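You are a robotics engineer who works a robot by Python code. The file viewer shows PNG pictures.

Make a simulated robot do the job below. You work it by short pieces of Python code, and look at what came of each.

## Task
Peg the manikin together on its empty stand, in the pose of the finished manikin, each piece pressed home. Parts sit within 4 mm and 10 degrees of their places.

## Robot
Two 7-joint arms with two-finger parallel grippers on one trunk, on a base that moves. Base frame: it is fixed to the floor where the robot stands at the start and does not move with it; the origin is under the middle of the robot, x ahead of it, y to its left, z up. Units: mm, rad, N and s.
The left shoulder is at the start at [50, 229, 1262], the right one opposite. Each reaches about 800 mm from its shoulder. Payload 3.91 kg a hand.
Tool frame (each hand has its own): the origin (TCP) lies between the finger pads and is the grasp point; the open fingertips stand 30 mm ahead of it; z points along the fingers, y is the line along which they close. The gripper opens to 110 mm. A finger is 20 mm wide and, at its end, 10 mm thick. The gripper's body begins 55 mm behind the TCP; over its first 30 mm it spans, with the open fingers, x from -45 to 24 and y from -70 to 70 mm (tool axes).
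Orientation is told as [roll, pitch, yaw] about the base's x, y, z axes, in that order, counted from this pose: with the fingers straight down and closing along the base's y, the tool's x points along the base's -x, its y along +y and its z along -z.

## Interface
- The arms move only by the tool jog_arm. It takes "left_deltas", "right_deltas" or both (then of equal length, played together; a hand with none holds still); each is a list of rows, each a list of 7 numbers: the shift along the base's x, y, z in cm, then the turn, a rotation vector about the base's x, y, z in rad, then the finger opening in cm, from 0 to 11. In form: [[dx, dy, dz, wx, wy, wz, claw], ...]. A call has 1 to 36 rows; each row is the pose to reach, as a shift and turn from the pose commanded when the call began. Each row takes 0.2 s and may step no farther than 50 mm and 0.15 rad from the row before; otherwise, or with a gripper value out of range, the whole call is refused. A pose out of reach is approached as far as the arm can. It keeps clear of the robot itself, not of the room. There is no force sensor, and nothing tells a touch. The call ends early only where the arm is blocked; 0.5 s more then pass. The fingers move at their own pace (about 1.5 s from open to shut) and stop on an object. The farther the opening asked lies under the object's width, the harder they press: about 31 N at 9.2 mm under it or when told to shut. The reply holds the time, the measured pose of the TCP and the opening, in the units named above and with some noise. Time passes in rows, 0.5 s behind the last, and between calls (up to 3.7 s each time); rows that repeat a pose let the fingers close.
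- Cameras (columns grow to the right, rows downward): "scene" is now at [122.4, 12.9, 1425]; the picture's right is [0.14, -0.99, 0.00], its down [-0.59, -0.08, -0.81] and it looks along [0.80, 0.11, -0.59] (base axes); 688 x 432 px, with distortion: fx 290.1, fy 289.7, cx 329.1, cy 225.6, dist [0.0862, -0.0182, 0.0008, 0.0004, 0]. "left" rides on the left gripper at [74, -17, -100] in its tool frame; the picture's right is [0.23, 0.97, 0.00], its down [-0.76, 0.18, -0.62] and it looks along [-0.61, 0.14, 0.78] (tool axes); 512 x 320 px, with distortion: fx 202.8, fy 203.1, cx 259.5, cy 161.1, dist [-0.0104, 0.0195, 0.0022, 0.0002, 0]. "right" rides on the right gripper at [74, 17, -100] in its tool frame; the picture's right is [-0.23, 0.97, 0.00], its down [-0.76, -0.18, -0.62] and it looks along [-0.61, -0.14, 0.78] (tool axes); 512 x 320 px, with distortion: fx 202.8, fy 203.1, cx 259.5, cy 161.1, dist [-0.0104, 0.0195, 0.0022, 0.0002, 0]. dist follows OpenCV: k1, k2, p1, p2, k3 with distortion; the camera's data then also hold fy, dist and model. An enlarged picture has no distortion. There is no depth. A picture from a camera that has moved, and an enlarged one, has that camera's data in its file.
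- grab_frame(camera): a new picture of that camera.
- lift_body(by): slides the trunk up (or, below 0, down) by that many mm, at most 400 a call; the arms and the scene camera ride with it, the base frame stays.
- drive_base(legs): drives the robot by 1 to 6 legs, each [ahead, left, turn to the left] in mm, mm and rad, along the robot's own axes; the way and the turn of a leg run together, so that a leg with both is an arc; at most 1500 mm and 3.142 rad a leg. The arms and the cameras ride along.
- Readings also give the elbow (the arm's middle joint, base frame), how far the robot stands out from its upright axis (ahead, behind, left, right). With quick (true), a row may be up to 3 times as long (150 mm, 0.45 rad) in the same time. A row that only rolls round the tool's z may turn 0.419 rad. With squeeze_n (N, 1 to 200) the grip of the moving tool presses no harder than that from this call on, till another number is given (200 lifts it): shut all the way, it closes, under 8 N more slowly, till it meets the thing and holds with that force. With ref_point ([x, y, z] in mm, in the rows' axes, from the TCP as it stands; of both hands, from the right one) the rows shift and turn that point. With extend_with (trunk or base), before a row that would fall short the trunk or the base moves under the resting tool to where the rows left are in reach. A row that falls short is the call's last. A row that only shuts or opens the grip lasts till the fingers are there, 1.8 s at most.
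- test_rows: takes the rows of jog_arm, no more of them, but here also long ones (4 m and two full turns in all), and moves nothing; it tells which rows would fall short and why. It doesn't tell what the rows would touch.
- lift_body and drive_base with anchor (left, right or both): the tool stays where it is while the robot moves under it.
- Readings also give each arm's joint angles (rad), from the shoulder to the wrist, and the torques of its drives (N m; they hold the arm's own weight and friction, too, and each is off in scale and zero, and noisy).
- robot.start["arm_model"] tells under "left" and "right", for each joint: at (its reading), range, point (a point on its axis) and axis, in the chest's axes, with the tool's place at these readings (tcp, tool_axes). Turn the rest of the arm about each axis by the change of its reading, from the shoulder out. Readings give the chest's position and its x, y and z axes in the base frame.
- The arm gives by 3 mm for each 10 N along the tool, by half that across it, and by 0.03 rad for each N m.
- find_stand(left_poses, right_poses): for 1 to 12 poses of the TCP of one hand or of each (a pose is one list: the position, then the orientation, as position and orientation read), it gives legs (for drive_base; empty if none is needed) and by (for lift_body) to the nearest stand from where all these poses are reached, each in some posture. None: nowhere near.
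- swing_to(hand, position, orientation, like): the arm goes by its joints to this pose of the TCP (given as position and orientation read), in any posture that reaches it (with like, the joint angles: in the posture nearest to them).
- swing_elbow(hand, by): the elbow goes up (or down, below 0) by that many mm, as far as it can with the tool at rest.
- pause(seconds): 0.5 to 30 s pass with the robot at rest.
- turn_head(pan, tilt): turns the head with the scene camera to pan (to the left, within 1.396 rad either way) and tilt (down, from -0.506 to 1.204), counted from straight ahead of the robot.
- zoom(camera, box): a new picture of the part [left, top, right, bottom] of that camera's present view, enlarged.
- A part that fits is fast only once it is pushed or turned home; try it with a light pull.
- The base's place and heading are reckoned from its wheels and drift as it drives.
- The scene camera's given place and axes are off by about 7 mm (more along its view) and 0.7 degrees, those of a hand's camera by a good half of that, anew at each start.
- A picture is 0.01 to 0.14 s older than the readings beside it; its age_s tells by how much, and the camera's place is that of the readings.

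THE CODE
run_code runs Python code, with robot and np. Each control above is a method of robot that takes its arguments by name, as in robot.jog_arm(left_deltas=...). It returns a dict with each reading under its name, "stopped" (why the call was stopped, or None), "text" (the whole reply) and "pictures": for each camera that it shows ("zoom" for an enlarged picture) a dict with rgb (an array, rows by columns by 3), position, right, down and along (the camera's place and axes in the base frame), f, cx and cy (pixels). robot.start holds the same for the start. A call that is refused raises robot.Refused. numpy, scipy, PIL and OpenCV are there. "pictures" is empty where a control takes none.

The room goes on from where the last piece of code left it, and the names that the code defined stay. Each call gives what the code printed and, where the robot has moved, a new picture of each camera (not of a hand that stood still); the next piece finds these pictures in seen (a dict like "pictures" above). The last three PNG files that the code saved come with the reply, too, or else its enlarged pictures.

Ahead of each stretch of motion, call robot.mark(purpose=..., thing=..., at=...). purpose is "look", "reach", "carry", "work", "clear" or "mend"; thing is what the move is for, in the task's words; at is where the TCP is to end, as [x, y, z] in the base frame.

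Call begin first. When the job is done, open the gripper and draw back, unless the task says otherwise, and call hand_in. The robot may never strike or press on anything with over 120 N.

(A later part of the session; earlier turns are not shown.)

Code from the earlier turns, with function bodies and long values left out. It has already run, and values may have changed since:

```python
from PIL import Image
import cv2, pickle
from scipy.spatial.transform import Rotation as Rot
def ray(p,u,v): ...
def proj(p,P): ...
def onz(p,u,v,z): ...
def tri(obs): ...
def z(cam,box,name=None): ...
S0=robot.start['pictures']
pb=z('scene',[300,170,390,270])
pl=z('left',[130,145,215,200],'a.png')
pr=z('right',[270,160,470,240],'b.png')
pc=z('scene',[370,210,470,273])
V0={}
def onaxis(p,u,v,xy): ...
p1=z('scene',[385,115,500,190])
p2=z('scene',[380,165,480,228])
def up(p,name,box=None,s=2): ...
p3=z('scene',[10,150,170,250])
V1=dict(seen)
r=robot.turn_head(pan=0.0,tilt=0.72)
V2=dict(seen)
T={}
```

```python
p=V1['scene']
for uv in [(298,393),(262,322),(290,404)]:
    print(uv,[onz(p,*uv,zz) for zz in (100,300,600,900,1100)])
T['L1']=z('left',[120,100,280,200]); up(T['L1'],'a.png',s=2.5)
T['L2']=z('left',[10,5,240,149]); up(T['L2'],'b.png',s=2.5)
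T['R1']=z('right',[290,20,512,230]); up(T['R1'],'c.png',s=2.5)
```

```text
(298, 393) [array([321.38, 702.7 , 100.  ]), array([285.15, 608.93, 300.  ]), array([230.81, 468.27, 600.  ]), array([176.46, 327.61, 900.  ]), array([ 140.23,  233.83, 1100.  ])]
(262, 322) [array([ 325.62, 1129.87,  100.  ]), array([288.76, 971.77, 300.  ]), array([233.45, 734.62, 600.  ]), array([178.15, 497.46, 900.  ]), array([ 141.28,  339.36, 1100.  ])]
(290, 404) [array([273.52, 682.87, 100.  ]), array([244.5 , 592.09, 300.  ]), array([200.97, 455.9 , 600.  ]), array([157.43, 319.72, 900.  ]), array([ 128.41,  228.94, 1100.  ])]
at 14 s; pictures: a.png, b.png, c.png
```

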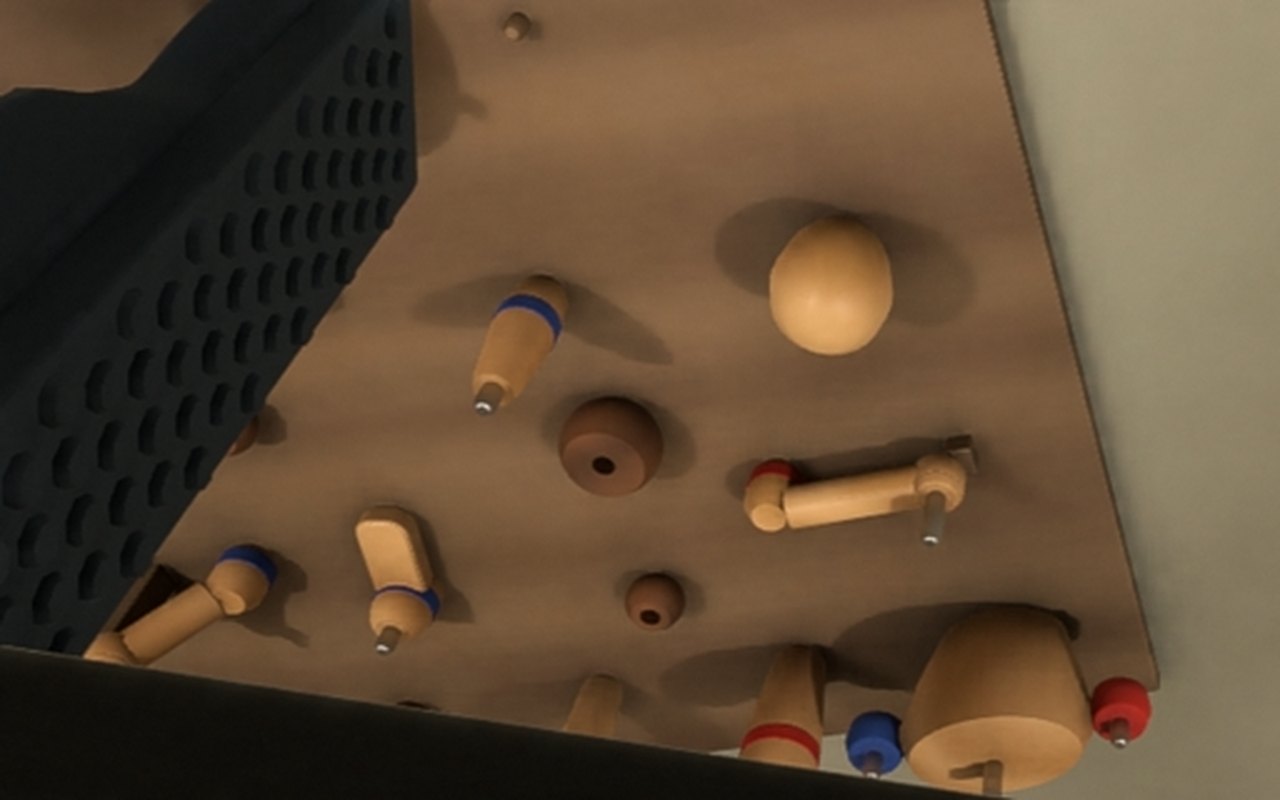

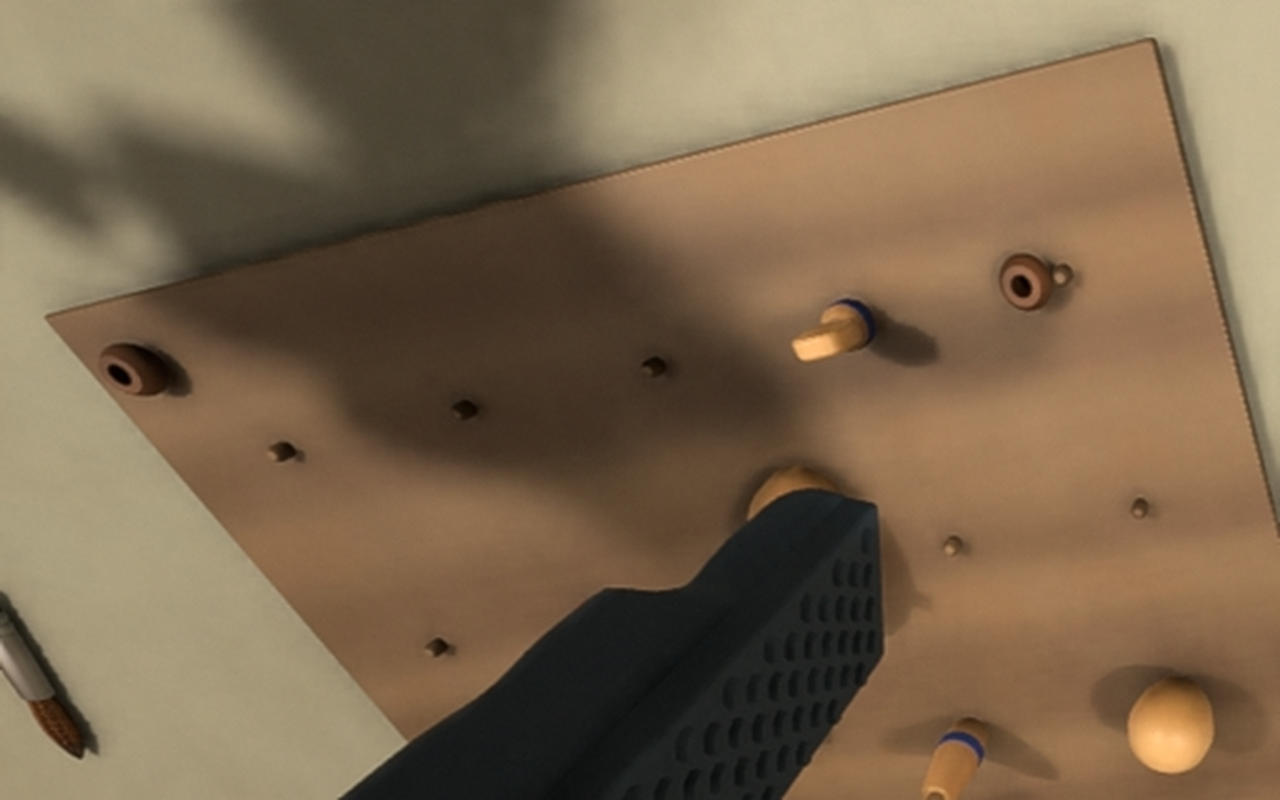

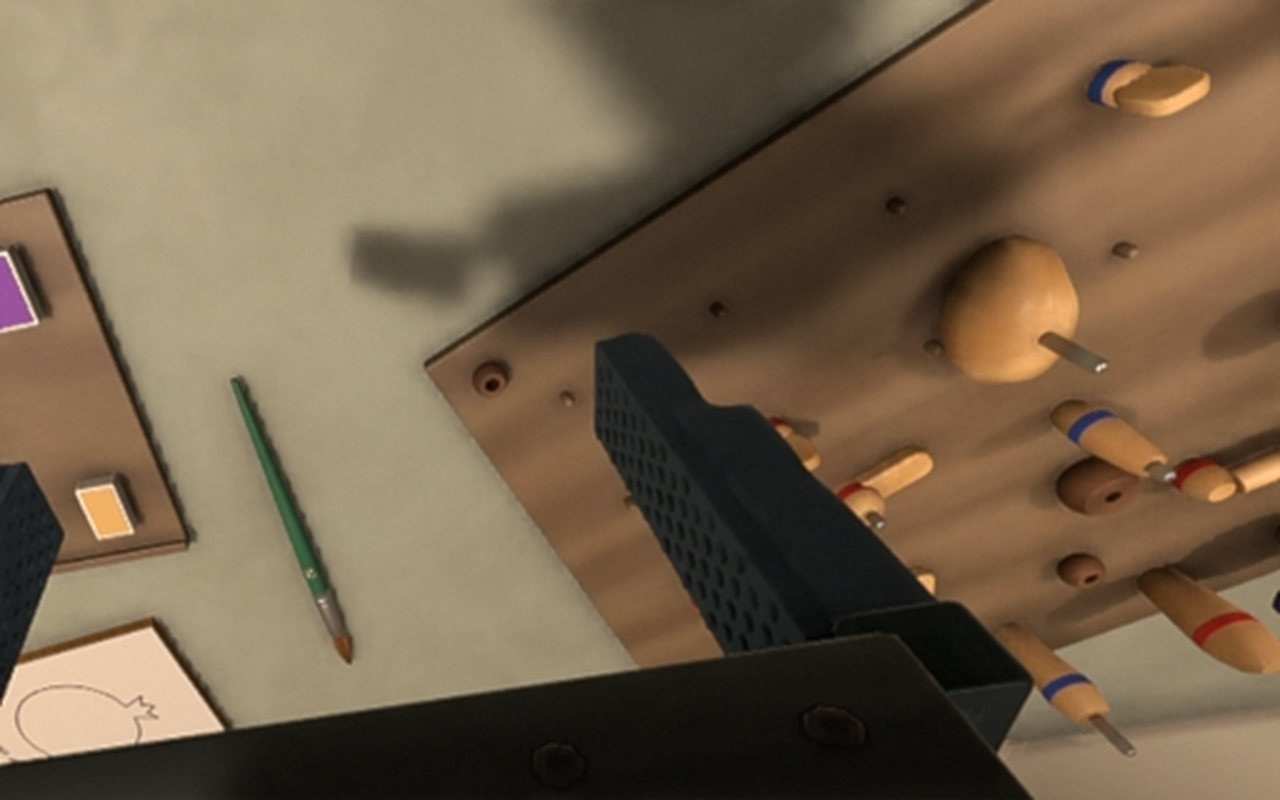

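```python
def D(p,u,v,s): return (p,(u+.5)/s-.5,(v+.5)/s-.5)
F=lambda u,v:D(T['far'],u,v,2); Rr=lambda u,v:D(T['right'],u,v,2); N=lambda u,v:D(T['near'],u,v,2)
L1=lambda u,v:D(T['L1'],u,v,2.5); L2=lambda u,v:D(T['L2'],u,v,2.5); R1=lambda u,v:D(T['R1'],u,v,2.5)
O0=dict(
 bfore=[F(772,666),L1(484,407),R1(1170,477)],
 bfoot=[F(973,428),L1(383,648)],
 rfoot=[F(1155,676),R1(879,522)],
 waist=[F(713,658),L1(603,465),R1(1114,496)],
 kneeA=[F(682,511),L1(649,617),R1(1091,574)],
 rarm=[F(309,622),L1(931,540)],
 chestR=[F(77,435),L1(1120,743)],
 chestB=[F(377,360),L1(871,774)],
 bshin=[F(739,181),R1(1132,751)],
 pelvis=[N(803,169),R1(1102,368)],
 ballL=[N(453,705),L2(1021,285)],
 ballR=[Rr(992,712),L2(119,374),R1(492,384)],
 pin1=[N(310,472),L2(1139,510)],
 pin2=[N(608,377),L2(951,548),R1(1131,252)],
 pin3=[N(1018,518),L2(648,368),R1(900,206)],
 pin4=[N(1298,419),L2(458,411),R1(720,311)],
 pin5=[Rr(880,677),L2(275,453),R1(567,401)],
 cR=[Rr(1071,756),L2(46,316),R1(425,366)],
 cFL=[F(74,527),L1(1157,687)],
)
P0={}
for k,o in O0.items():
    P0[k],e=tri(o); print(k,P0[k],e)
```

```text
bfore [1000.15 1059.73  866.65] [8.77, 5.6, 4.2]
bfoot [1088.03 1024.41  867.96] [1.8, 1.8]
rfoot [1038.39  979.34  826.15] [3.45, 3.45]
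waist [1041.95 1080.42  830.99] [8.89, 5.48, 4.14]
kneeA [1101.69 1094.07  826.58] [9.47, 5.35, 5.19]
rarm [ 993.28 1168.    894.21] [0.16, 0.16]
chestR [1023.21 1220.05  923.99] [0.62, 0.62]
chestB [1064.93 1162.28  909.84] [2.1, 2.1]
bshin [1168.92 1087.75  885.42] [3.57, 3.57]
pelvis [ 946.79 1017.96  860.75] [2.47, 2.47]
ballL [ 821.67 1082.03  847.12] [2.65, 2.65]
ballR [910.66 809.49 829.61] [6.19, 3.16, 4.58]
pin1 [ 879.11 1118.26  848.26] [1.69, 1.69]
pin2 [ 923.21 1055.1   818.7 ] [8.76, 5.86, 4.65]
pin3 [881.11 964.31 820.39] [8.32, 5.38, 5.19]
pin4 [906.25 902.63 821.56] [7.83, 4.63, 5.12]
pin5 [931.03 841.3  823.16] [7.1, 3.7, 4.93]
cR [901.52 784.46 818.33] [5.88, 2.84, 4.5]
cFL [1048.68 1236.4   876.5 ] [0.21, 0.21]
at 14 s; pictures: none, as the robot has not moved
```

```python
for k,o in O0.items():
    if len(o)==3: print(k,'LR',tri(o[1:]),'SL',tri(o[:2]),'SR',tri([o[0],o[2]]))
for k,p in T.items(): print(k,{a:b for a,b in p.items() if a!='rgb'})
for k,p in V2.items(): print(k,{a:b for a,b in p.items() if a!='rgb'})
```

```text
bfore LR (array([ 998.72, 1054.57,  865.36]), [0.81, 0.81]) SL (array([ 975.59, 1063.72,  893.75]), [0.47, 0.47]) SR (array([1014.16, 1069.61,  854.98]), [2.85, 2.85])
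waist LR (array([1040.24, 1075.37,  829.91]), [0.27, 0.27]) SL (array([1012.88, 1082.96,  862.58]), [0.27, 0.27]) SR (array([1056.94, 1090.85,  818.26]), [3.18, 3.18])
kneeA LR (array([1099.25, 1089.08,  825.25]), [1.42, 1.42]) SL (array([1066.17, 1095.44,  861.94]), [1.03, 1.03]) SR (array([1118.21, 1105.01,  813.46]), [4.59, 4.59])
ballR LR (array([910.77, 805.37, 828.73]), [1.85, 1.85]) SL (array([902.66, 818.3 , 840.27]), [0.65, 0.65]) SR (array([926.17, 809.39, 809.07]), [2.14, 2.14])
pin2 LR (array([ 922.21, 1049.9 ,  817.34]), [2.02, 2.02]) SL (array([ 905.48, 1059.21,  845.2 ]), [0.99, 0.99]) SR (array([ 934.78, 1064.47,  805.65]), [3.1, 3.1])
pin3 LR (array([880.41, 959.06, 819.29]), [2.35, 2.35]) SL (array([869.05, 971.88, 840.3 ]), [1.08, 1.08]) SR (array([892.39, 971.13, 805.04]), [3.05, 3.05])
pin4 LR (array([905.71, 897.73, 820.33]), [2.08, 2.08]) SL (array([894.87, 911.77, 838.55]), [0.45, 0.45]) SR (array([919.83, 907.24, 804.04]), [2.96, 2.96])
pin5 LR (array([930.92, 836.73, 821.9 ]), [1.77, 1.77]) SL (array([920.88, 850.99, 836.8 ]), [0.34, 0.34]) SR (array([947.95, 843.03, 802.22]), [2.54, 2.54])
cR LR (array([901.8 , 780.4 , 817.25]), [1.79, 1.79]) SL (array([894.46, 793.07, 828.04]), [0.75, 0.75]) SR (array([916.21, 782.92, 797.53]), [2.46, 2.46])
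far {'position': array([ 407.6,  975.1, 1417.1]), 'right': array([-0.03, -1.  ,  0.  ]), 'down': array([-0.66,  0.02, -0.75]), 'along': array([ 0.75, -0.02, -0.66]), 'f': 1746.5, 'cx': 621.2, 'cy': 286.2, 'age_s': 0.038}
right {'position': array([ 407.6,  975.1, 1417.1]), 'right': array([-0.03, -1.  ,  0.  ]), 'down': array([-0.66,  0.02, -0.75]), 'along': array([ 0.75, -0.02, -0.66]), 'f': 1199.8, 'cx': 268.5, 'cy': 188.3, 'age_s': 0.038}
near {'position': array([ 407.6,  975.1, 1417.1]), 'right': array([-0.03, -1.  ,  0.  ]), 'down': array([-0.66,  0.02, -0.75]), 'along': array([ 0.75, -0.02, -0.66]), 'f': 1746.0, 'cx': 532.4, 'cy': -55.0, 'age_s': 0.038}
L1 {'position': array([ 737.7, 1160.2, 1191.1]), 'right': array([-0.2 ,  0.98,  0.  ]), 'down': array([0.77, 0.16, 0.62]), 'along': array([ 0.61,  0.13, -0.78]), 'f': 647.7, 'cx': 446.1, 'cy': 195.8, 'age_s': 0.048}
L2 {'position': array([ 737.7, 1160.2, 1191.1]), 'right': array([-0.2 ,  0.98,  0.  ]), 'down': array([0.77, 0.16, 0.62]), 'along': array([ 0.61,  0.13, -0.78]), 'f': 449.2, 'cx': 547.2, 'cy': 346.6, 'age_s': 0.048}
R1 {'position': array([ 748.2,  763.9, 1118.7]), 'right': array([ 0.25,  0.97, -0.  ]), 'down': array([ 0.76, -0.2 ,  0.62]), 'along': array([ 0.6 , -0.16, -0.78]), 'f': 308.6, 'cx': 117.7, 'cy': 215.3, 'age_s': 0.026}
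scene {'position': array([ 407.6,  975.1, 1417.1]), 'right': array([-0.03, -1.  ,  0.  ]), 'down': array([-0.66,  0.02, -0.75]), 'along': array([ 0.75, -0.02, -0.66]), 'f': 290.1, 'cx': 329.1, 'cy': 225.6, 'fy': 289.7, 'dist': array([ 0.09, -0.02,  0.  ,  0.  ,  0.  ]), 'model': 'radial', 'age_s': 0.038}
right {'position': array([ 748.2,  763.9, 1118.7]), 'right': array([ 0.25,  0.97, -0.  ]), 'down': array([ 0.76, -0.2 ,  0.62]), 'along': array([ 0.6 , -0.16, -0.78]), 'f': 202.8, 'cx': 259.5, 'cy': 161.1, 'fy': 203.1, 'dist': array([-0.01,  0.02,  0.  ,  0.  ,  0.  ]), 'model': 'radial', 'age_s': 0.026}
left {'position': array([ 737.7, 1160.2, 1191.1]), 'right': array([-0.2 ,  0.98,  0.  ]), 'down': array([0.77, 0.16, 0.62]), 'along': array([ 0.61,  0.13, -0.78]), 'f': 202.8, 'cx': 259.5, 'cy': 161.1, 'fy': 203.1, 'dist': array([-0.01,  0.02,  0.  ,  0.  ,  0.  ]), 'model': 'radial', 'age_s': 0.048}
at 14 s; pictures: none, as the robot has not moved
```

```python
from PIL import ImageDraw
R0=np.diag([-1.,1,-1])
def Rtool(rpy): return Rot.from_euler('xyz',rpy).as_matrix()@R0
ST=r
def tool(st,h): return np.array(st[h+'_position'],float),Rtool(st[h+'_orientation'])
def sheet(ims,name,cols=2):
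    w=max(i.width for i in ims);h=max(i.height for i in ims);rows=(len(ims)+cols-1)//cols
    S=Image.new('RGB',(w*cols,h*rows))
    for k,i in enumerate(ims): S.paste(i,((k%cols)*w,(k//cols)*h))
    S.save(name)
def gam(rgb,g): return (255*(rgb/255.)**g).astype(np.uint8)
FG={}
ims=[]
for h in ('left','right'):
    t,R=tool(ST,h); w=ST[h+'_width']/2
    for sg in (-1,1):
        c=proj(V2[h],t+R@[0,sg*w,15])
        p=z(h,[c[0]-43,c[1]-27,c[0]+43,c[1]+27]); FG[h,sg]=p
        im=Image.fromarray(gam(p['rgb'],0.5)).resize((768,480),Image.LANCZOS); d=ImageDraw.Draw(im)
        for x in (-10,10):
            for y,zz in ((w,30),(w+10,30),(w,0)):
                u,v=(proj(p,t+R@[x,sg*y,zz])+.5)*1.5-.5; d.ellipse([u-2,v-2,u+2,v+2],fill='red')
        ims.append(im)
sheet(ims,'a.png')
```

```text
at 14 s; pictures: a.png
```

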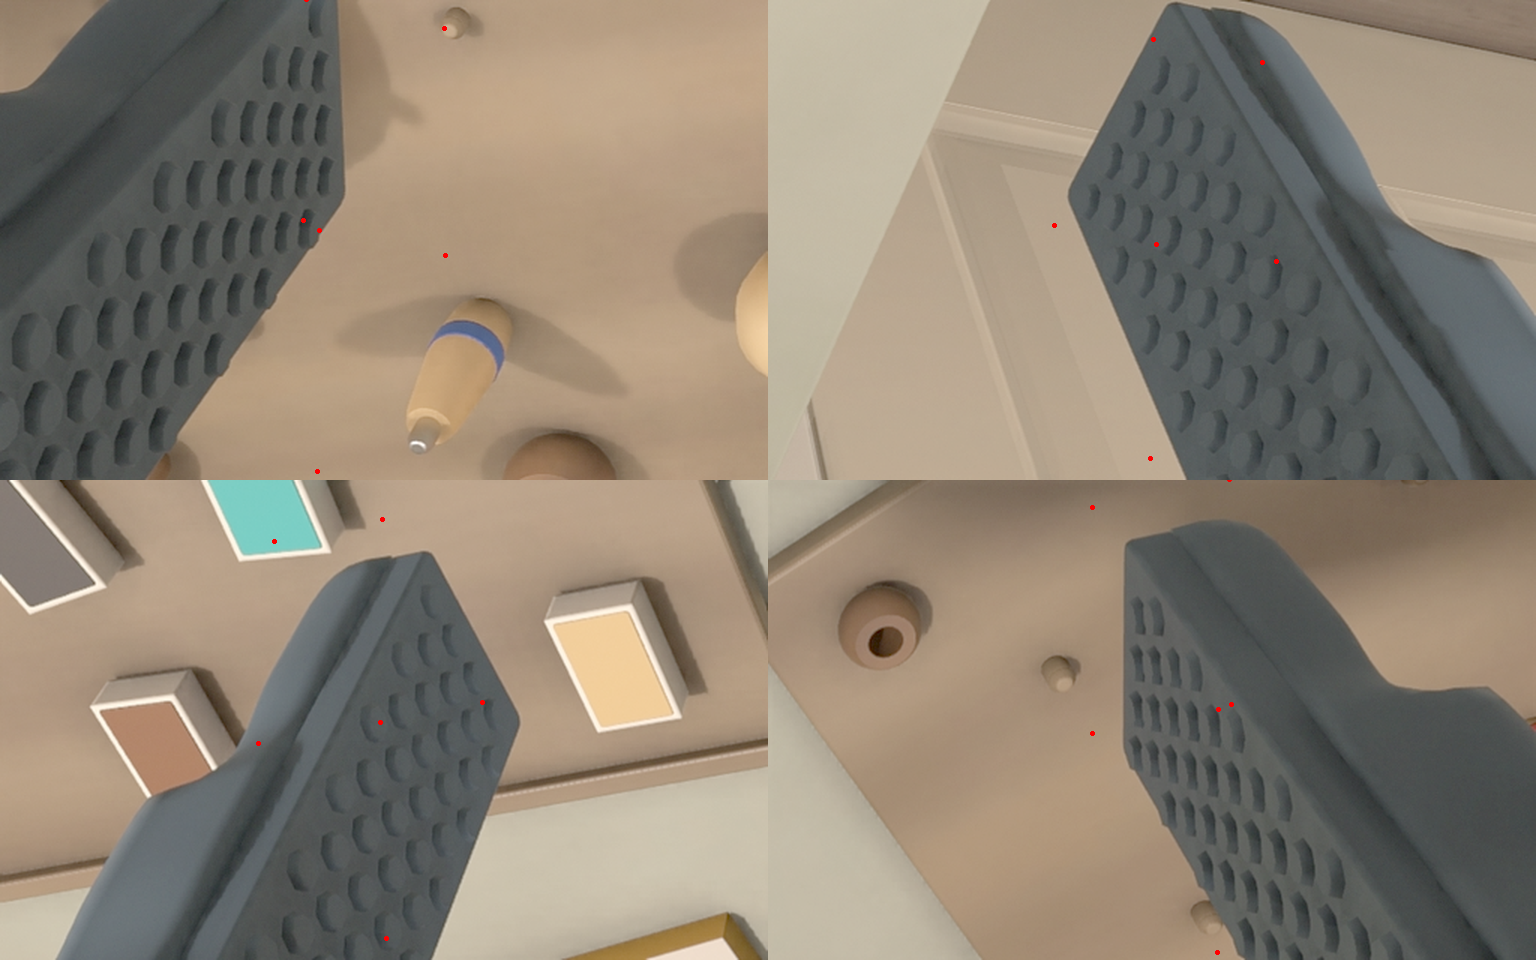

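```python
MOUNT={}
for h in ('left','right'):
    ms=[]
    for st,pics in ((robot.start,S0),(ST,V2)):
        t,R=tool(st,h);p=pics[h]
        Rc=np.stack([p['right'],p['down'],p['along']],1)
        print(h,R.T@(p['position']-t),np.round(R.T@Rc,4).T.tolist())
ims=[]
FS={}
for h in ('left','right'):
    t,R=tool(ST,h)
    c=proj(V2['scene'],t+R@[0,0,0])
    p=z('scene',[c[0]-58,c[1]-36,c[0]+58,c[1]+36]); FS[h]=p
    im=Image.fromarray(gam(p['rgb'],0.55)).resize((1376,866),Image.LANCZOS); d=ImageDraw.Draw(im)
    for sg in (-1,1):
        for x in (-10,10):
            u,v=(proj(p,t+R@[x,sg*55,30])+.5)*2-.5; d.ellipse([u-2,v-2,u+2,v+2],fill='red')
    im.save('a.png' if h=='left' else 'b.png')
p=z('left',[115,85,200,138]);FG['left','top']=p
Image.fromarray(gam(p['rgb'],0.5)).resize((1024,640),Image.LANCZOS).save('c.png')
```

```text
left [  73.18  -17.47 -100.24] [[0.2286, 0.9735, 0.0036], [-0.7608, 0.181, -0.6231], [-0.6074, 0.1397, 0.7821]]
left [  74.42  -17.42 -100.09] [[0.2245, 0.9745, -0.0004], [-0.7627, 0.1754, -0.6227], [-0.6066, 0.1401, 0.7825]]
right [ 73.78  18.37 -99.85] [[-0.2279, 0.9737, 0.001], [-0.7638, -0.1782, -0.6204], [-0.6039, -0.1421, 0.7844]]
right [ 75.6   18.44 -99.5 ] [[-0.2256, 0.9742, 0.0004], [-0.7618, -0.1761, -0.6233], [-0.6072, -0.1411, 0.7819]]
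at 14 s; pictures: a.png, b.png, c.png
```

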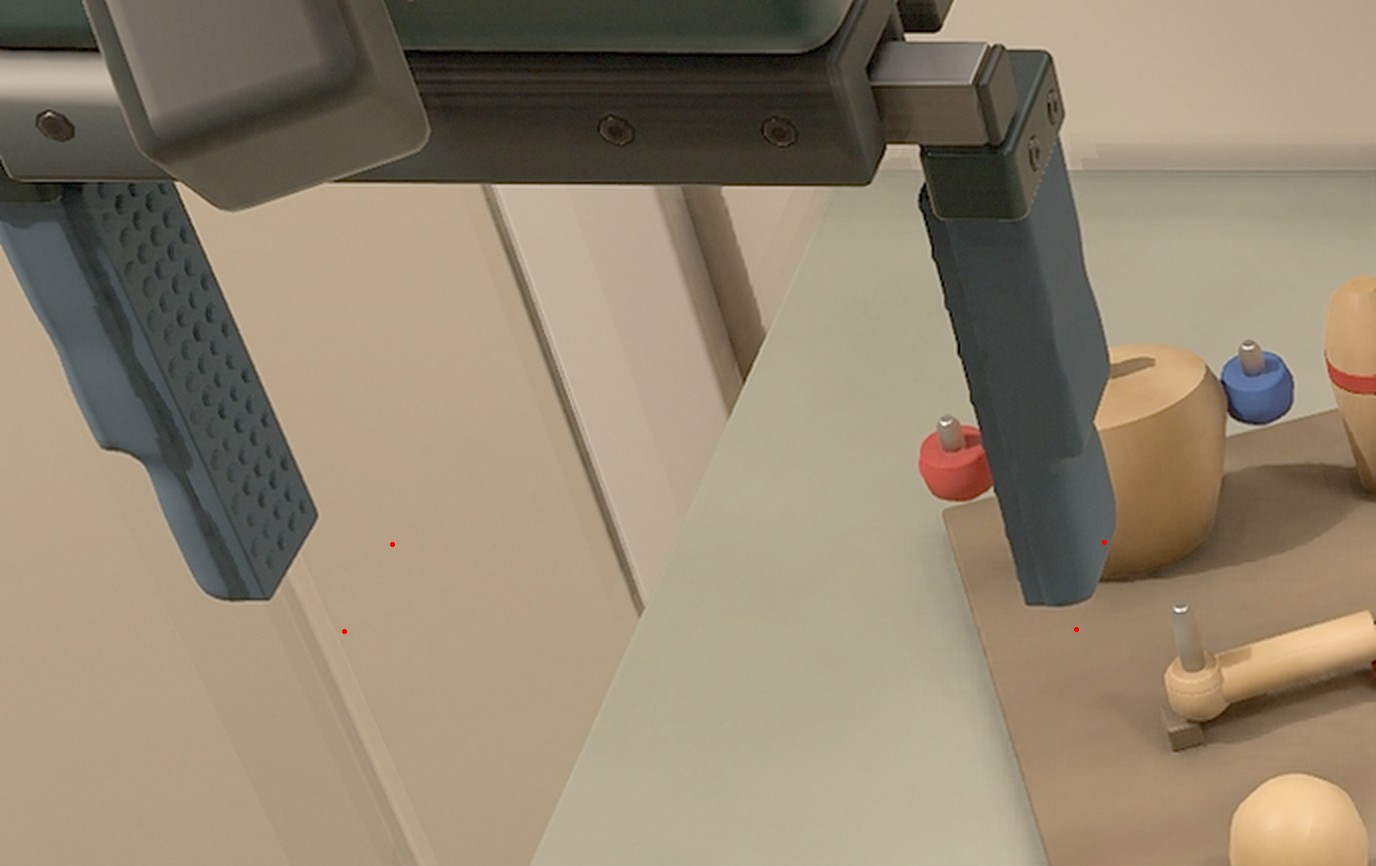

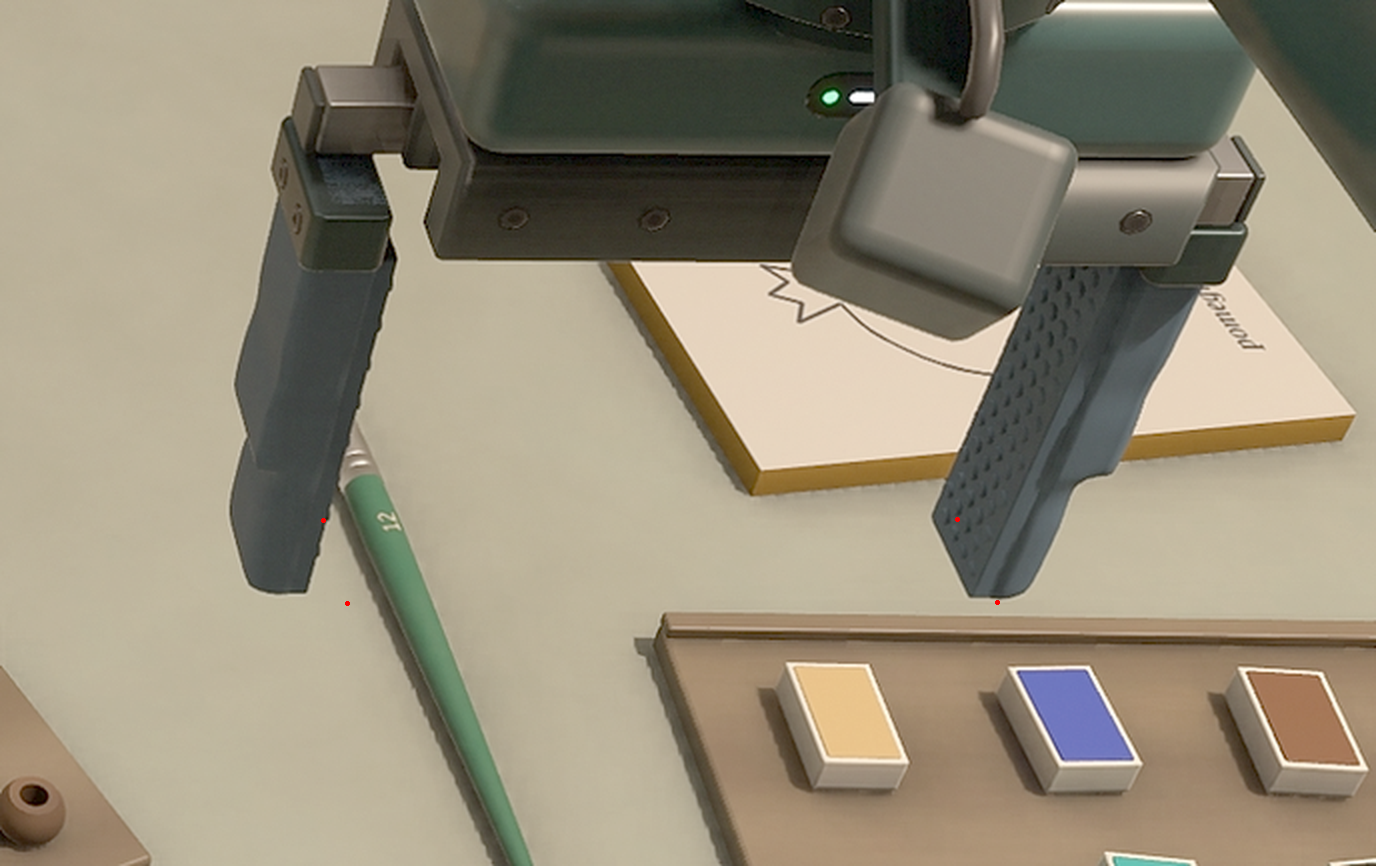

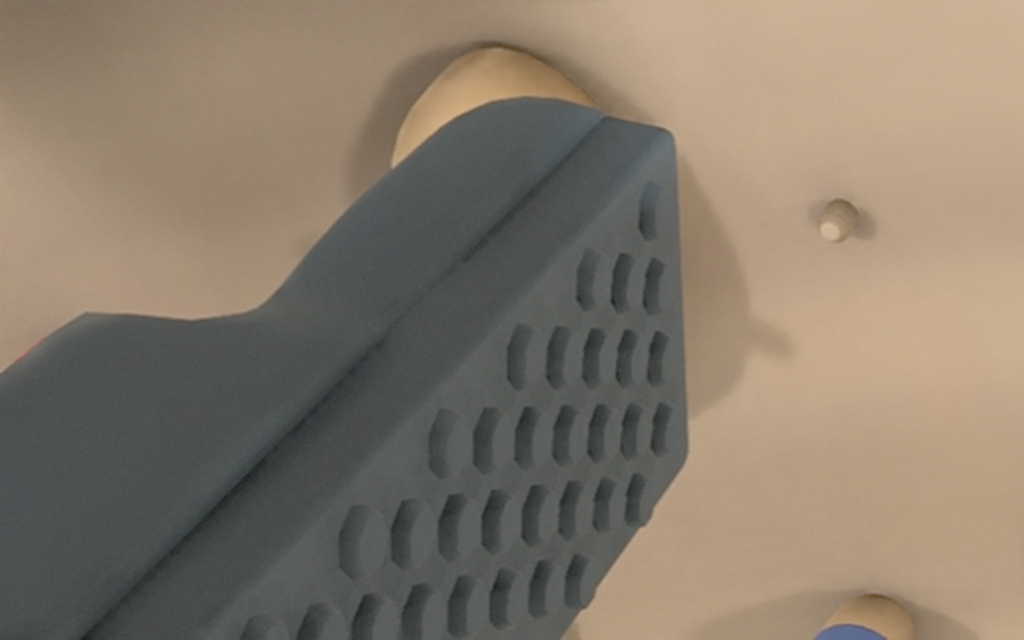

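```python
from scipy.optimize import least_squares
def orth(M):
    U,_,Vt=np.linalg.svd(M); return U@Vt
def camR(p): return orth(np.stack([p['right'],p['down'],p['along']],1).astype(float))
def mk_mount(sg):
    t=np.array([74.2,sg*17.5,-100.]); a=np.array([-0.6067,-sg*0.1410,0.7824]);a/=np.linalg.norm(a)
    rr=np.array([-sg*0.2264,0.9740,0.]);rr-=a*(a@rr);rr/=np.linalg.norm(rr)
    return t,np.stack([rr,np.cross(a,rr),a],1)
MOUNT={'left':mk_mount(-1),'right':mk_mount(1)}
def tool_from_cam(p,h):
    tm,Rm=MOUNT[h]; R=camR(p)@Rm.T; return np.array(p['position'],float)-R@tm,R
DEL={c:np.zeros(6) for c in ('scene','left','right')}
def normpt(p,u,v):
    if p.get('dist') is not None:
        K=np.array([[p['f'],0,p['cx']],[0,p.get('fy',p['f']),p['cy']],[0,0,1]])
        return cv2.undistortPoints(np.array([[[u,v]]],float),K,np.array(p['dist'],float))[0,0]
    return np.array([(u-p['cx'])/p['f'],(v-p['cy'])/p.get('fy',p['f'])])
for k in ('far','right','near'): T[k]['cam']='scene'
T['L1']['cam']=T['L2']['cam']='left';T['R1']['cam']='right'
for k,p in FG.items(): p['cam']=k[0]
for p in list(FS.values())+list(V0.values())+[pb,pc,p1,p2,p3]: p['cam']='scene'
pl['cam']='left';pr['cam']='right'
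for S in (S0,V1,V2):
    for k,p in S.items(): p['cam']=k
OBS=[]  # (name,pic,u,v,sigma_px)
for k,o in O0.items():
    for (p,u,v) in o: OBS.append((k,p,u,v,1.0))
OBS+= [('s0_red',pb,278,298.5,1),('s0_red',pl,352,247.5,1),('s0_blue',pb,381,328,1),('s0_blue',pl,161,181.5,1),
       ('s0_pegB',*D(V0['stand'],761,599,2),1),('s0_pegB',pl,201,229,1)]
# finger corner obs: (pic, hand-camera pic giving the tool pose, hand, sx, sy, halfopen, u, v)
FOB=[]
def fo(o,hp,h,sx,sy,w): FOB.append((o[0],hp,h,sx,sy,w,o[1],o[2]))
fo(D(FG['left',-1],345,198,1.5),None,'left',-1,-1,55);fo(D(FG['left','top'],675,130,2),None,'left',1,-1,55)
fo(D(FG['left',1],405,0,1.5),None,'left',1,1,55);fo(D(FG['left',1],299,197,1.5),None,'left',-1,1,55)
fo(D(FG['right',-1],430,70,1.5),None,'right',1,-1,55);fo(D(FG['right',-1],521,242,1.5),None,'right',-1,-1,55)
fo(D(FG['right',1],357,62,1.5),None,'right',1,1,55);fo(D(FG['right',1],356,272,1.5),None,'right',-1,1,55)
fo(D(FS['left'],270,600,2),V2['left'],'left',1,1,55);fo(D(FS['left'],319,516,2),V2['left'],'left',-1,1,55);fo(D(FS['left'],1025,605,2),V2['left'],'left',1,-1,55)
fo(D(FS['right'],307,593,2),V2['right'],'right',1,1,55);fo(D(FS['right'],970,598,2),V2['right'],'right',1,-1,55);fo(D(FS['right'],932,516,2),V2['right'],'right',-1,-1,55)
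LEVEL=[['pin1','pin2','pin3','pin4','pin5'],['cR','cFL'],['s0_red','s0_blue'],['bfoot','rfoot'],['chestR','chestB'],['ballL','ballR']]
PT={}
CAMS=['scene','left','right']
def vkey(p): return (p['cam'],)+tuple(np.round(p['position'],1))+tuple(np.round(p['along'],4))
def BA(spos=0.15,srot=0.0003,verbose=True):
    names=sorted({o[0] for o in OBS}); ni={n:i for i,n in enumerate(names)}
    keys=sorted({vkey(o[1]) for o in OBS}); ki={k:i for i,k in enumerate(keys)}
    for n in names:
        if n not in PT:
            oo=[o[1:4] for o in OBS if o[0]==n]
            PT[n]=tri(oo)[0]
    nP=len(names);nV=len(keys)
    oP=np.array([ni[o[0]] for o in OBS]);oV=np.array([ki[vkey(o[1])] for o in OBS]);oC=np.array([CAMS.index(o[1]['cam']) for o in OBS])
    oR=np.array([camR(o[1]) for o in OBS]);oT=np.array([o[1]['position'] for o in OBS],float)
    oN=np.array([normpt(*o[1:4]) for o in OBS]);oW=np.array([o[1]['f']/o[4] for o in OBS])
    fC=np.array([CAMS.index(o[0]['cam']) for o in FOB]);fN=np.array([normpt(o[0],o[6],o[7]) for o in FOB]);fW=np.array([o[0]['f']/1.5 for o in FOB])
    fA=[];fb=[]
    for o in FOB:
        if o[1] is None: tm,Rm=MOUNT[o[2]];fA.append(Rm.T);fb.append(-Rm.T@tm)
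        else:
            t,R=tool_from_cam(o[1],o[2]);Rc=camR(o[0]);fA.append(Rc.T@R);fb.append(Rc.T@(t-o[0]['position']))
    fA=np.array(fA);fb=np.array(fb);fS=np.array([o[3:6] for o in FOB],float)
    def res(x,parts=False):
        d=x[:18].reshape(3,6);g=x[18:21];P=x[21:21+3*nP].reshape(-1,3);e=x[21+3*nP:].reshape(-1,6)
        Rd=Rot.from_rotvec(d[:,3:]).as_matrix()
        c=np.einsum('nji,nj->ni',oR,P[oP]-oT)
        c=c-e[oV,:3]-np.cross(e[oV,3:],c)
        c=np.einsum('nji,nj->ni',Rd[oC],c-d[oC,:3])
        r1=(c[:,:2]/c[:,2:]-oN)*oW[:,None]
        q=np.stack([fS[:,0]*g[0],fS[:,1]*(fS[:,2]+g[1]),np.full(len(fS),g[2])],1)
        c=np.einsum('nij,nj->ni',fA,q)+fb
        c=np.einsum('nji,nj->ni',Rd[fC],c-d[fC,:3])
        r2=(c[:,:2]/c[:,2:]-fN)*fW[:,None]
        r3=[(P[ni[n],2]-P[ni[L[0]],2])/0.3 for L in LEVEL for n in L[1:] if n in ni and L[0] in ni]
        r4=(d/np.array([[4,4,7,.008,.008,.008],[2.5,2.5,4,.005,.005,.005],[2.5,2.5,4,.005,.005,.005]])).ravel()
        r5=(g-[10,0,30])/[1,0.5,0.7]
        r6=(e/np.array([spos]*3+[srot]*3)).ravel()
        if parts: return r1,r2,r3,e
        return np.concatenate([r1.ravel(),r2.ravel(),r3,r4,r5,r6])
    x0=np.concatenate([np.concatenate([DEL[c] for c in CAMS]),[10,0,30],np.array([PT[n] for n in names]).ravel(),np.zeros(6*nV)])
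    s=least_squares(res,x0,loss='soft_l1',f_scale=2,x_scale='jac')
    x=s.x; sd=np.sqrt(np.diag(np.linalg.pinv(s.jac.T@s.jac)))
    for i,c in enumerate(CAMS):
        DEL[c]=x[6*i:6*i+6].copy()
        if verbose: print(c,DEL[c][:3],np.degrees(DEL[c][3:]),'sd',sd[6*i:6*i+3],np.degrees(sd[6*i+3:6*i+6]))
    for n in names: PT[n]=x[21+3*ni[n]:24+3*ni[n]].copy()
    r1,r2,r3,e=res(x,True)
    if verbose:
        print('finger',x[18:21],'rms',np.sqrt((r1**2).mean()),np.sqrt((r2**2).mean()),'level',np.array(r3)*.3,'view noise',np.abs(e[:,:3]).max(),np.abs(e[:,3:]).max())
        for o,rr in zip(OBS,r1):
            if np.linalg.norm(rr)>2.5: print('  big',o[0],o[1]['cam'],rr)
        for o,rr in zip(FOB,r2):
            if np.linalg.norm(rr)>2: print('  bigF',o[0]['cam'],o[2:6],rr)
BA()
for n,P in PT.items(): print(n,P)
```

```text
scene [ 2.09 -1.95  6.7 ] [-0.56  0.42 -0.34] sd [1.55 1.81 0.71] [0.18 0.13 0.05]
left [ 3.22  2.84 10.16] [ 0.3  -0.1   0.12] sd [0.41 0.6  0.79] [0.18 0.14 0.06]
right [-2.32 -3.8  -4.05] [-0.24 -0.11  0.17] sd [0.49 0.72 0.83] [0.22 0.16 0.08]
finger [ 9.68  0.67 29.99] rms 0.3573420548504626 0.4064828383571113 level [ 0.03  0.02 -0.02 -0.07  0.02  0.01  0.01  0.   -0.03] view noise 0.0989435398527534 0.0003686598605225499
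ballL [ 834.92 1079.28  817.4 ]
ballR [915.74 805.74 817.37]
bfoot [1119.71 1017.66  833.94]
bfore [1001.29 1059.38  861.24]
bshin [1149.55 1075.71  892.19]
cFL [1117.89 1255.61  805.06]
cR [906.89 779.72 805.04]
chestB [1113.28 1166.59  863.39]
chestR [1085.1  1235.59  863.39]
kneeA [1102.57 1092.95  821.43]
pelvis [ 935.93 1009.28  867.17]
pin1 [ 899.15 1117.4   812.47]
pin2 [ 924.79 1054.73  812.5 ]
pin3 [883.46 963.77 812.49]
pin4 [909.56 901.38 812.44]
pin5 [935.55 838.8  812.4 ]
rarm [1033.06 1172.64  847.73]
rfoot [1024.89  971.07  833.95]
s0_blue [845.12  23.74 810.83]
s0_pegB [862.64  41.93 818.47]
s0_red [867.83 104.36 810.83]
waist [1042.79 1079.65  825.45]
at 14 s; pictures: none, as the robot has not moved
```

```python
def cor(p):
    if p.get('cor'): return p
    q=dict(p);R=camR(p);d=DEL[p['cam']]
    q['position']=np.array(p['position'],float)+R@d[:3];R=R@Rot.from_rotvec(d[3:]).as_matrix()
    q['right'],q['down'],q['along']=R.T;q['cor']=True
    return q
def z(cam,box,name=None):
    r=robot.zoom(camera=cam,box=[float(b) for b in box]);p=r['pictures']['zoom'];p['cam']=cam
    if name: Image.fromarray(p['rgb']).save(name)
    return p
def C(o): return (cor(o[0]),o[1],o[2])
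s2=cor(V2['scene']);s0=cor(S0['scene'])
print('edge',onz(s2,134,383,799),onz(s2,600,384,799),'back',onz(s2,340,194,799),'floor',onz(s2,225,431,0))
print('edge0',onz(s0,0,262,799),onz(s0,300,292,799),onz(s0,527,322,799),'floor',onz(s0,70,361,0),onz(s0,305,393,0),onz(s0,352,430,0))
print('tray',onz(s2,261,321,805),onz(*C(F(1304,211)),805))
ZT=805.05
base=dict(rshin=(F(1221,311),F(1223,65)),bthigh=(F(998,368),F(989,177)),rthigh=(F(520,497),F(489,301)),bshin=(F(764,431),F(739,181)),
  barm=(F(1157,505),None),rfore=(Rr(661,418),Rr(668,314)),head=(N(259,262),None),rhand=(N(1158,214),None),bhand=(N(720,641),None),
  chest=(F(243,560),None),rarm=(F(535,684),None))
for k,(b,t) in base.items():
    P=onz(*C(b),ZT+1); print(k,P, None if t is None else onaxis(*C(t),P[:2]))
print('kneeB',onz(*C(F(1152,622)),821.4),'ballM',onz(*C(Rr(641,454)),817.4),'rshin tip',onz(*C(F(1223,65)),892.2),'rfore',onz(*C(Rr(668,314)),861.2))
pbc=cor(pb);pcc=cor(pc)
print('rod',onz(*C(D(V0['stand'],692,603,2)),810.8),'pegR',onz(*C(D(V0['stand'],625,561,2)),818.5))
print('rodtop',onaxis(*C(D(V0['stand'],719,65,2)),onz(*C(D(V0['stand'],692,603,2)),810.8)[:2]))
print('model dots',onz(*C(D(V0['low'],471,538,2)),810.8),onz(*C(D(V0['low'],797,571,2)),810.8),onz(*C(D(V0['low'],638,585,2)),810.8))
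```

```text
edge [ 657.66 1332.83  799.  ] [639.07 443.91 799.  ] back [1272.89  902.91  799.  ] floor [ 778.41 1362.98    0.  ]
edge0 [ 646.75 1023.71  799.  ] [643.18 155.94 799.  ] [ 637.96 -410.37  799.  ] floor [ 753.03 1342.37    0.  ] [737.61 191.93   0.  ] [628.18 -29.03   0.  ]
tray [ 771.96 1111.89  805.  ] [1255.34  924.87  805.  ]
rshin [1205.9   950.64  806.05] [1205.9   950.53  889.31]
bthigh [1180.87 1013.55  806.05] [1180.87 1013.52  871.02]
rthigh [1127.71 1139.72  806.05] [1127.83 1139.2   871.57]
bshin [1154.31 1076.74  806.05] [1154.37 1076.35  889.25]
barm [1121.39  969.77  806.05] None
rfore [1070.02  902.16  806.05] [1069.99  901.87  856.97]
head [ 967.47 1139.09  806.05] None
rhand [978.45 928.97 806.05] None
bhand [ 858.23 1027.09  806.05] None
chest [1103.62 1208.71  806.05] None
rarm [1055.12 1126.91  806.05] None
kneeB [1058.58  971.57  821.4 ] ballM [1038.82  911.98  817.4 ] rshin tip [1201.55  950.65  892.2 ] rfore [1065.01  902.41  861.2 ]
rod [866.66  60.99 810.8 ] pegR [872.71  80.39 818.5 ]
rodtop [866.68  60.73 982.08]
model dots [ 845.15 -117.59  810.8 ] [ 844.32 -201.36  810.8 ] [ 832.77 -159.64  810.8 ]
at 14 s; pictures: none, as the robot has not moved
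```

```python
from PIL import ImageFont
try: FONT=ImageFont.load_default(size=13)
except Exception: FONT=ImageFont.load_default()
class Rect:
    # picture(s) re-projected on a plane through P0, axes e (right) and up (default vertical, facing the camera)
    def __init__(s,pics,P0,a0,a1,b0,b1,sc=8,e=None,upv=None,g=0.75):
        if isinstance(pics,dict): pics=[pics]
        pics=[cor(p) for p in pics]; s.p=pics[0]; s.P0=np.array(P0,float); s.o=s.p['position']
        s.up=np.array([0,0,1.]) if upv is None else np.array(upv,float)
        if e is None:
            v=s.P0-s.o; e=np.cross(v,s.up)
        s.e=np.array(e,float)/np.linalg.norm(e); s.a0,s.a1,s.b0,s.b1,s.sc=a0,a1,b0,b1,sc
        A,B=np.meshgrid(a0+np.arange(int((a1-a0)*sc))/sc,b1-np.arange(int((b1-b0)*sc))/sc)
        X=s.P0+A[...,None]*s.e+B[...,None]*s.up
        out=np.zeros(A.shape+(3,),np.uint8);done=np.zeros(A.shape,bool)
        for p in pics:
            uv=proj(p,X.reshape(-1,3)).reshape(A.shape+(2,)).astype(np.float32);h,w=p['rgb'].shape[:2]
            ok=(uv[...,0]>=0)&(uv[...,0]<=w-1)&(uv[...,1]>=0)&(uv[...,1]<=h-1)&~done
            im=cv2.remap(np.ascontiguousarray(p['rgb']),uv[...,0],uv[...,1],cv2.INTER_CUBIC,borderMode=cv2.BORDER_REPLICATE)
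            out[ok]=im[ok];done|=ok
        s.rgb=out;s.g=g
    def px(s,a,b): return ((a-s.a0)*s.sc,(s.b1-b)*s.sc)
    def ab(s,u,v): return (s.a0+u/s.sc,s.b1-v/s.sc)
    def X(s,a,b): return s.P0+a*s.e+b*s.up
    def pr(s,P):
        P=np.atleast_2d(P);n=np.cross(s.e,s.up);d=P-s.o;t=((s.P0-s.o)@n)/(d@n);Q=s.o+d*t[:,None]-s.P0
        return np.stack([Q@s.e,Q@s.up],1).squeeze()
    def img(s,step=10,marks=(),lines=(),axis=False,title=None):
        im=Image.fromarray(gam(s.rgb,s.g));d=ImageDraw.Draw(im)
        for a in np.arange(np.ceil(s.a0/step)*step,s.a1,step):
            u,_=s.px(a,0);d.line([u,im.height-8,u,im.height],fill='yellow');d.text((u+2,im.height-20),'%g'%a,fill='yellow',font=FONT)
        for b in np.arange(np.ceil(s.b0/step)*step,s.b1,step):
            _,v=s.px(0,b);d.line([0,v,8,v],fill='yellow');d.text((10,v-7),'%g'%b,fill='yellow',font=FONT)
        if axis:
            u,_=s.px(0,0)
            for v in range(0,im.height,12): d.line([u,v,u,v+3],fill='lime')
        for P in marks:
            u,v=s.px(*s.pr(P));d.line([u-4,v,u+4,v],fill='cyan');d.line([u,v-4,u,v+4],fill='cyan')
        for L in lines:
            for q in s.pr(np.array(L)):
                u,v=s.px(*q);d.point([u,v],fill='lime')
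        if title: d.text((40,2),title,fill='white',font=FONT)
        return im
RM=Rect([V0['top'],V0['mid'],V0['low']],[832.8,-159.6,810.8],-70,130,-15,215,sc=5,e=[0,-1,0]);a=RM.img(axis=True)
RM2=Rect([V0['top'],V0['mid'],V0['low']],[832.8,-159.6,810.8],-70,130,200,430,sc=5,e=[0,-1,0]);b=RM2.img(axis=True)
a.save('a.png');b.save('b.png')
```

```text
at 14 s; pictures: a.png, b.png
```

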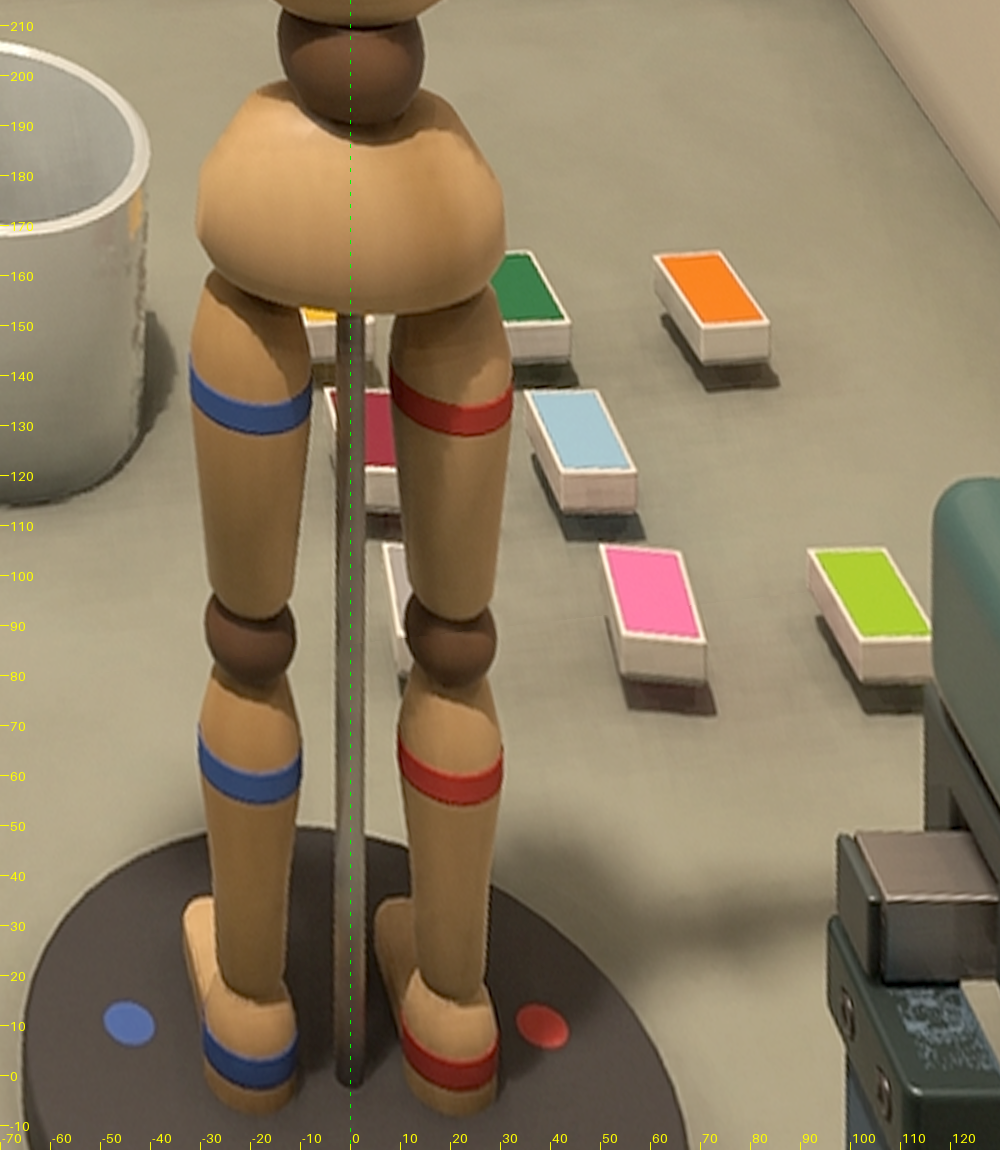

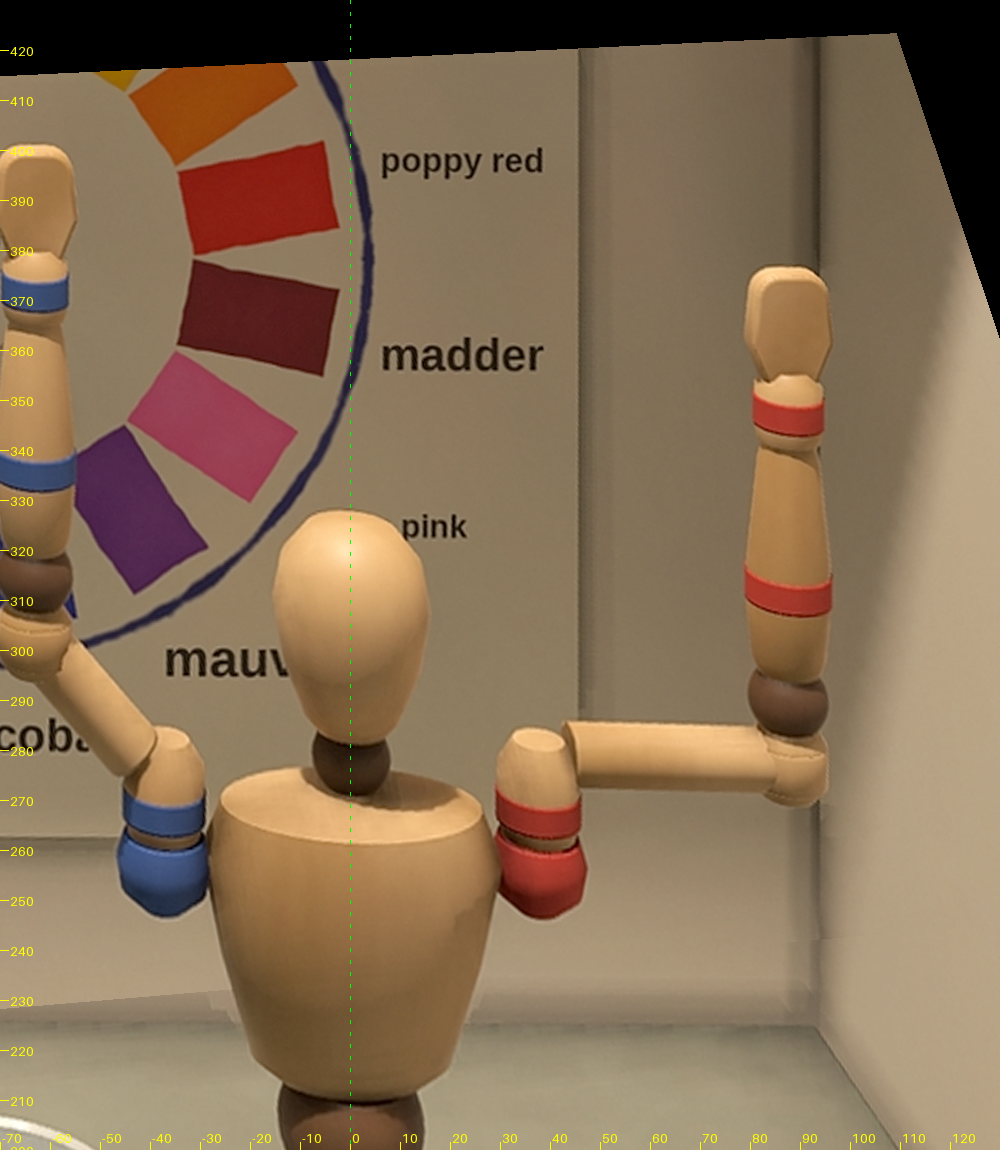

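```python
a=Rect([S0['scene']],[750,700,0],-750,800,-50,850,sc=0.7,e=[0,-1,0],g=0.5).img(step=100)
b=Rect([V2['scene']],[750,700,0],-750,800,-50,850,sc=0.7,e=[0,-1,0],g=0.5).img(step=100)
sheet([a,b],'a.png',cols=1)
a=Rect([T['far'],T['right']],[1070,990,814],-70,70,-90,90,sc=5,e=[0,-1,0],upv=[1,0,0]).img()
b=Rect([T['L1']],[1070,990,814],-70,70,-90,90,sc=5,e=[0,-1,0],upv=[1,0,0]).img()
sheet([a,b],'b.png')
```

```text
at 14 s; pictures: a.png, b.png
```

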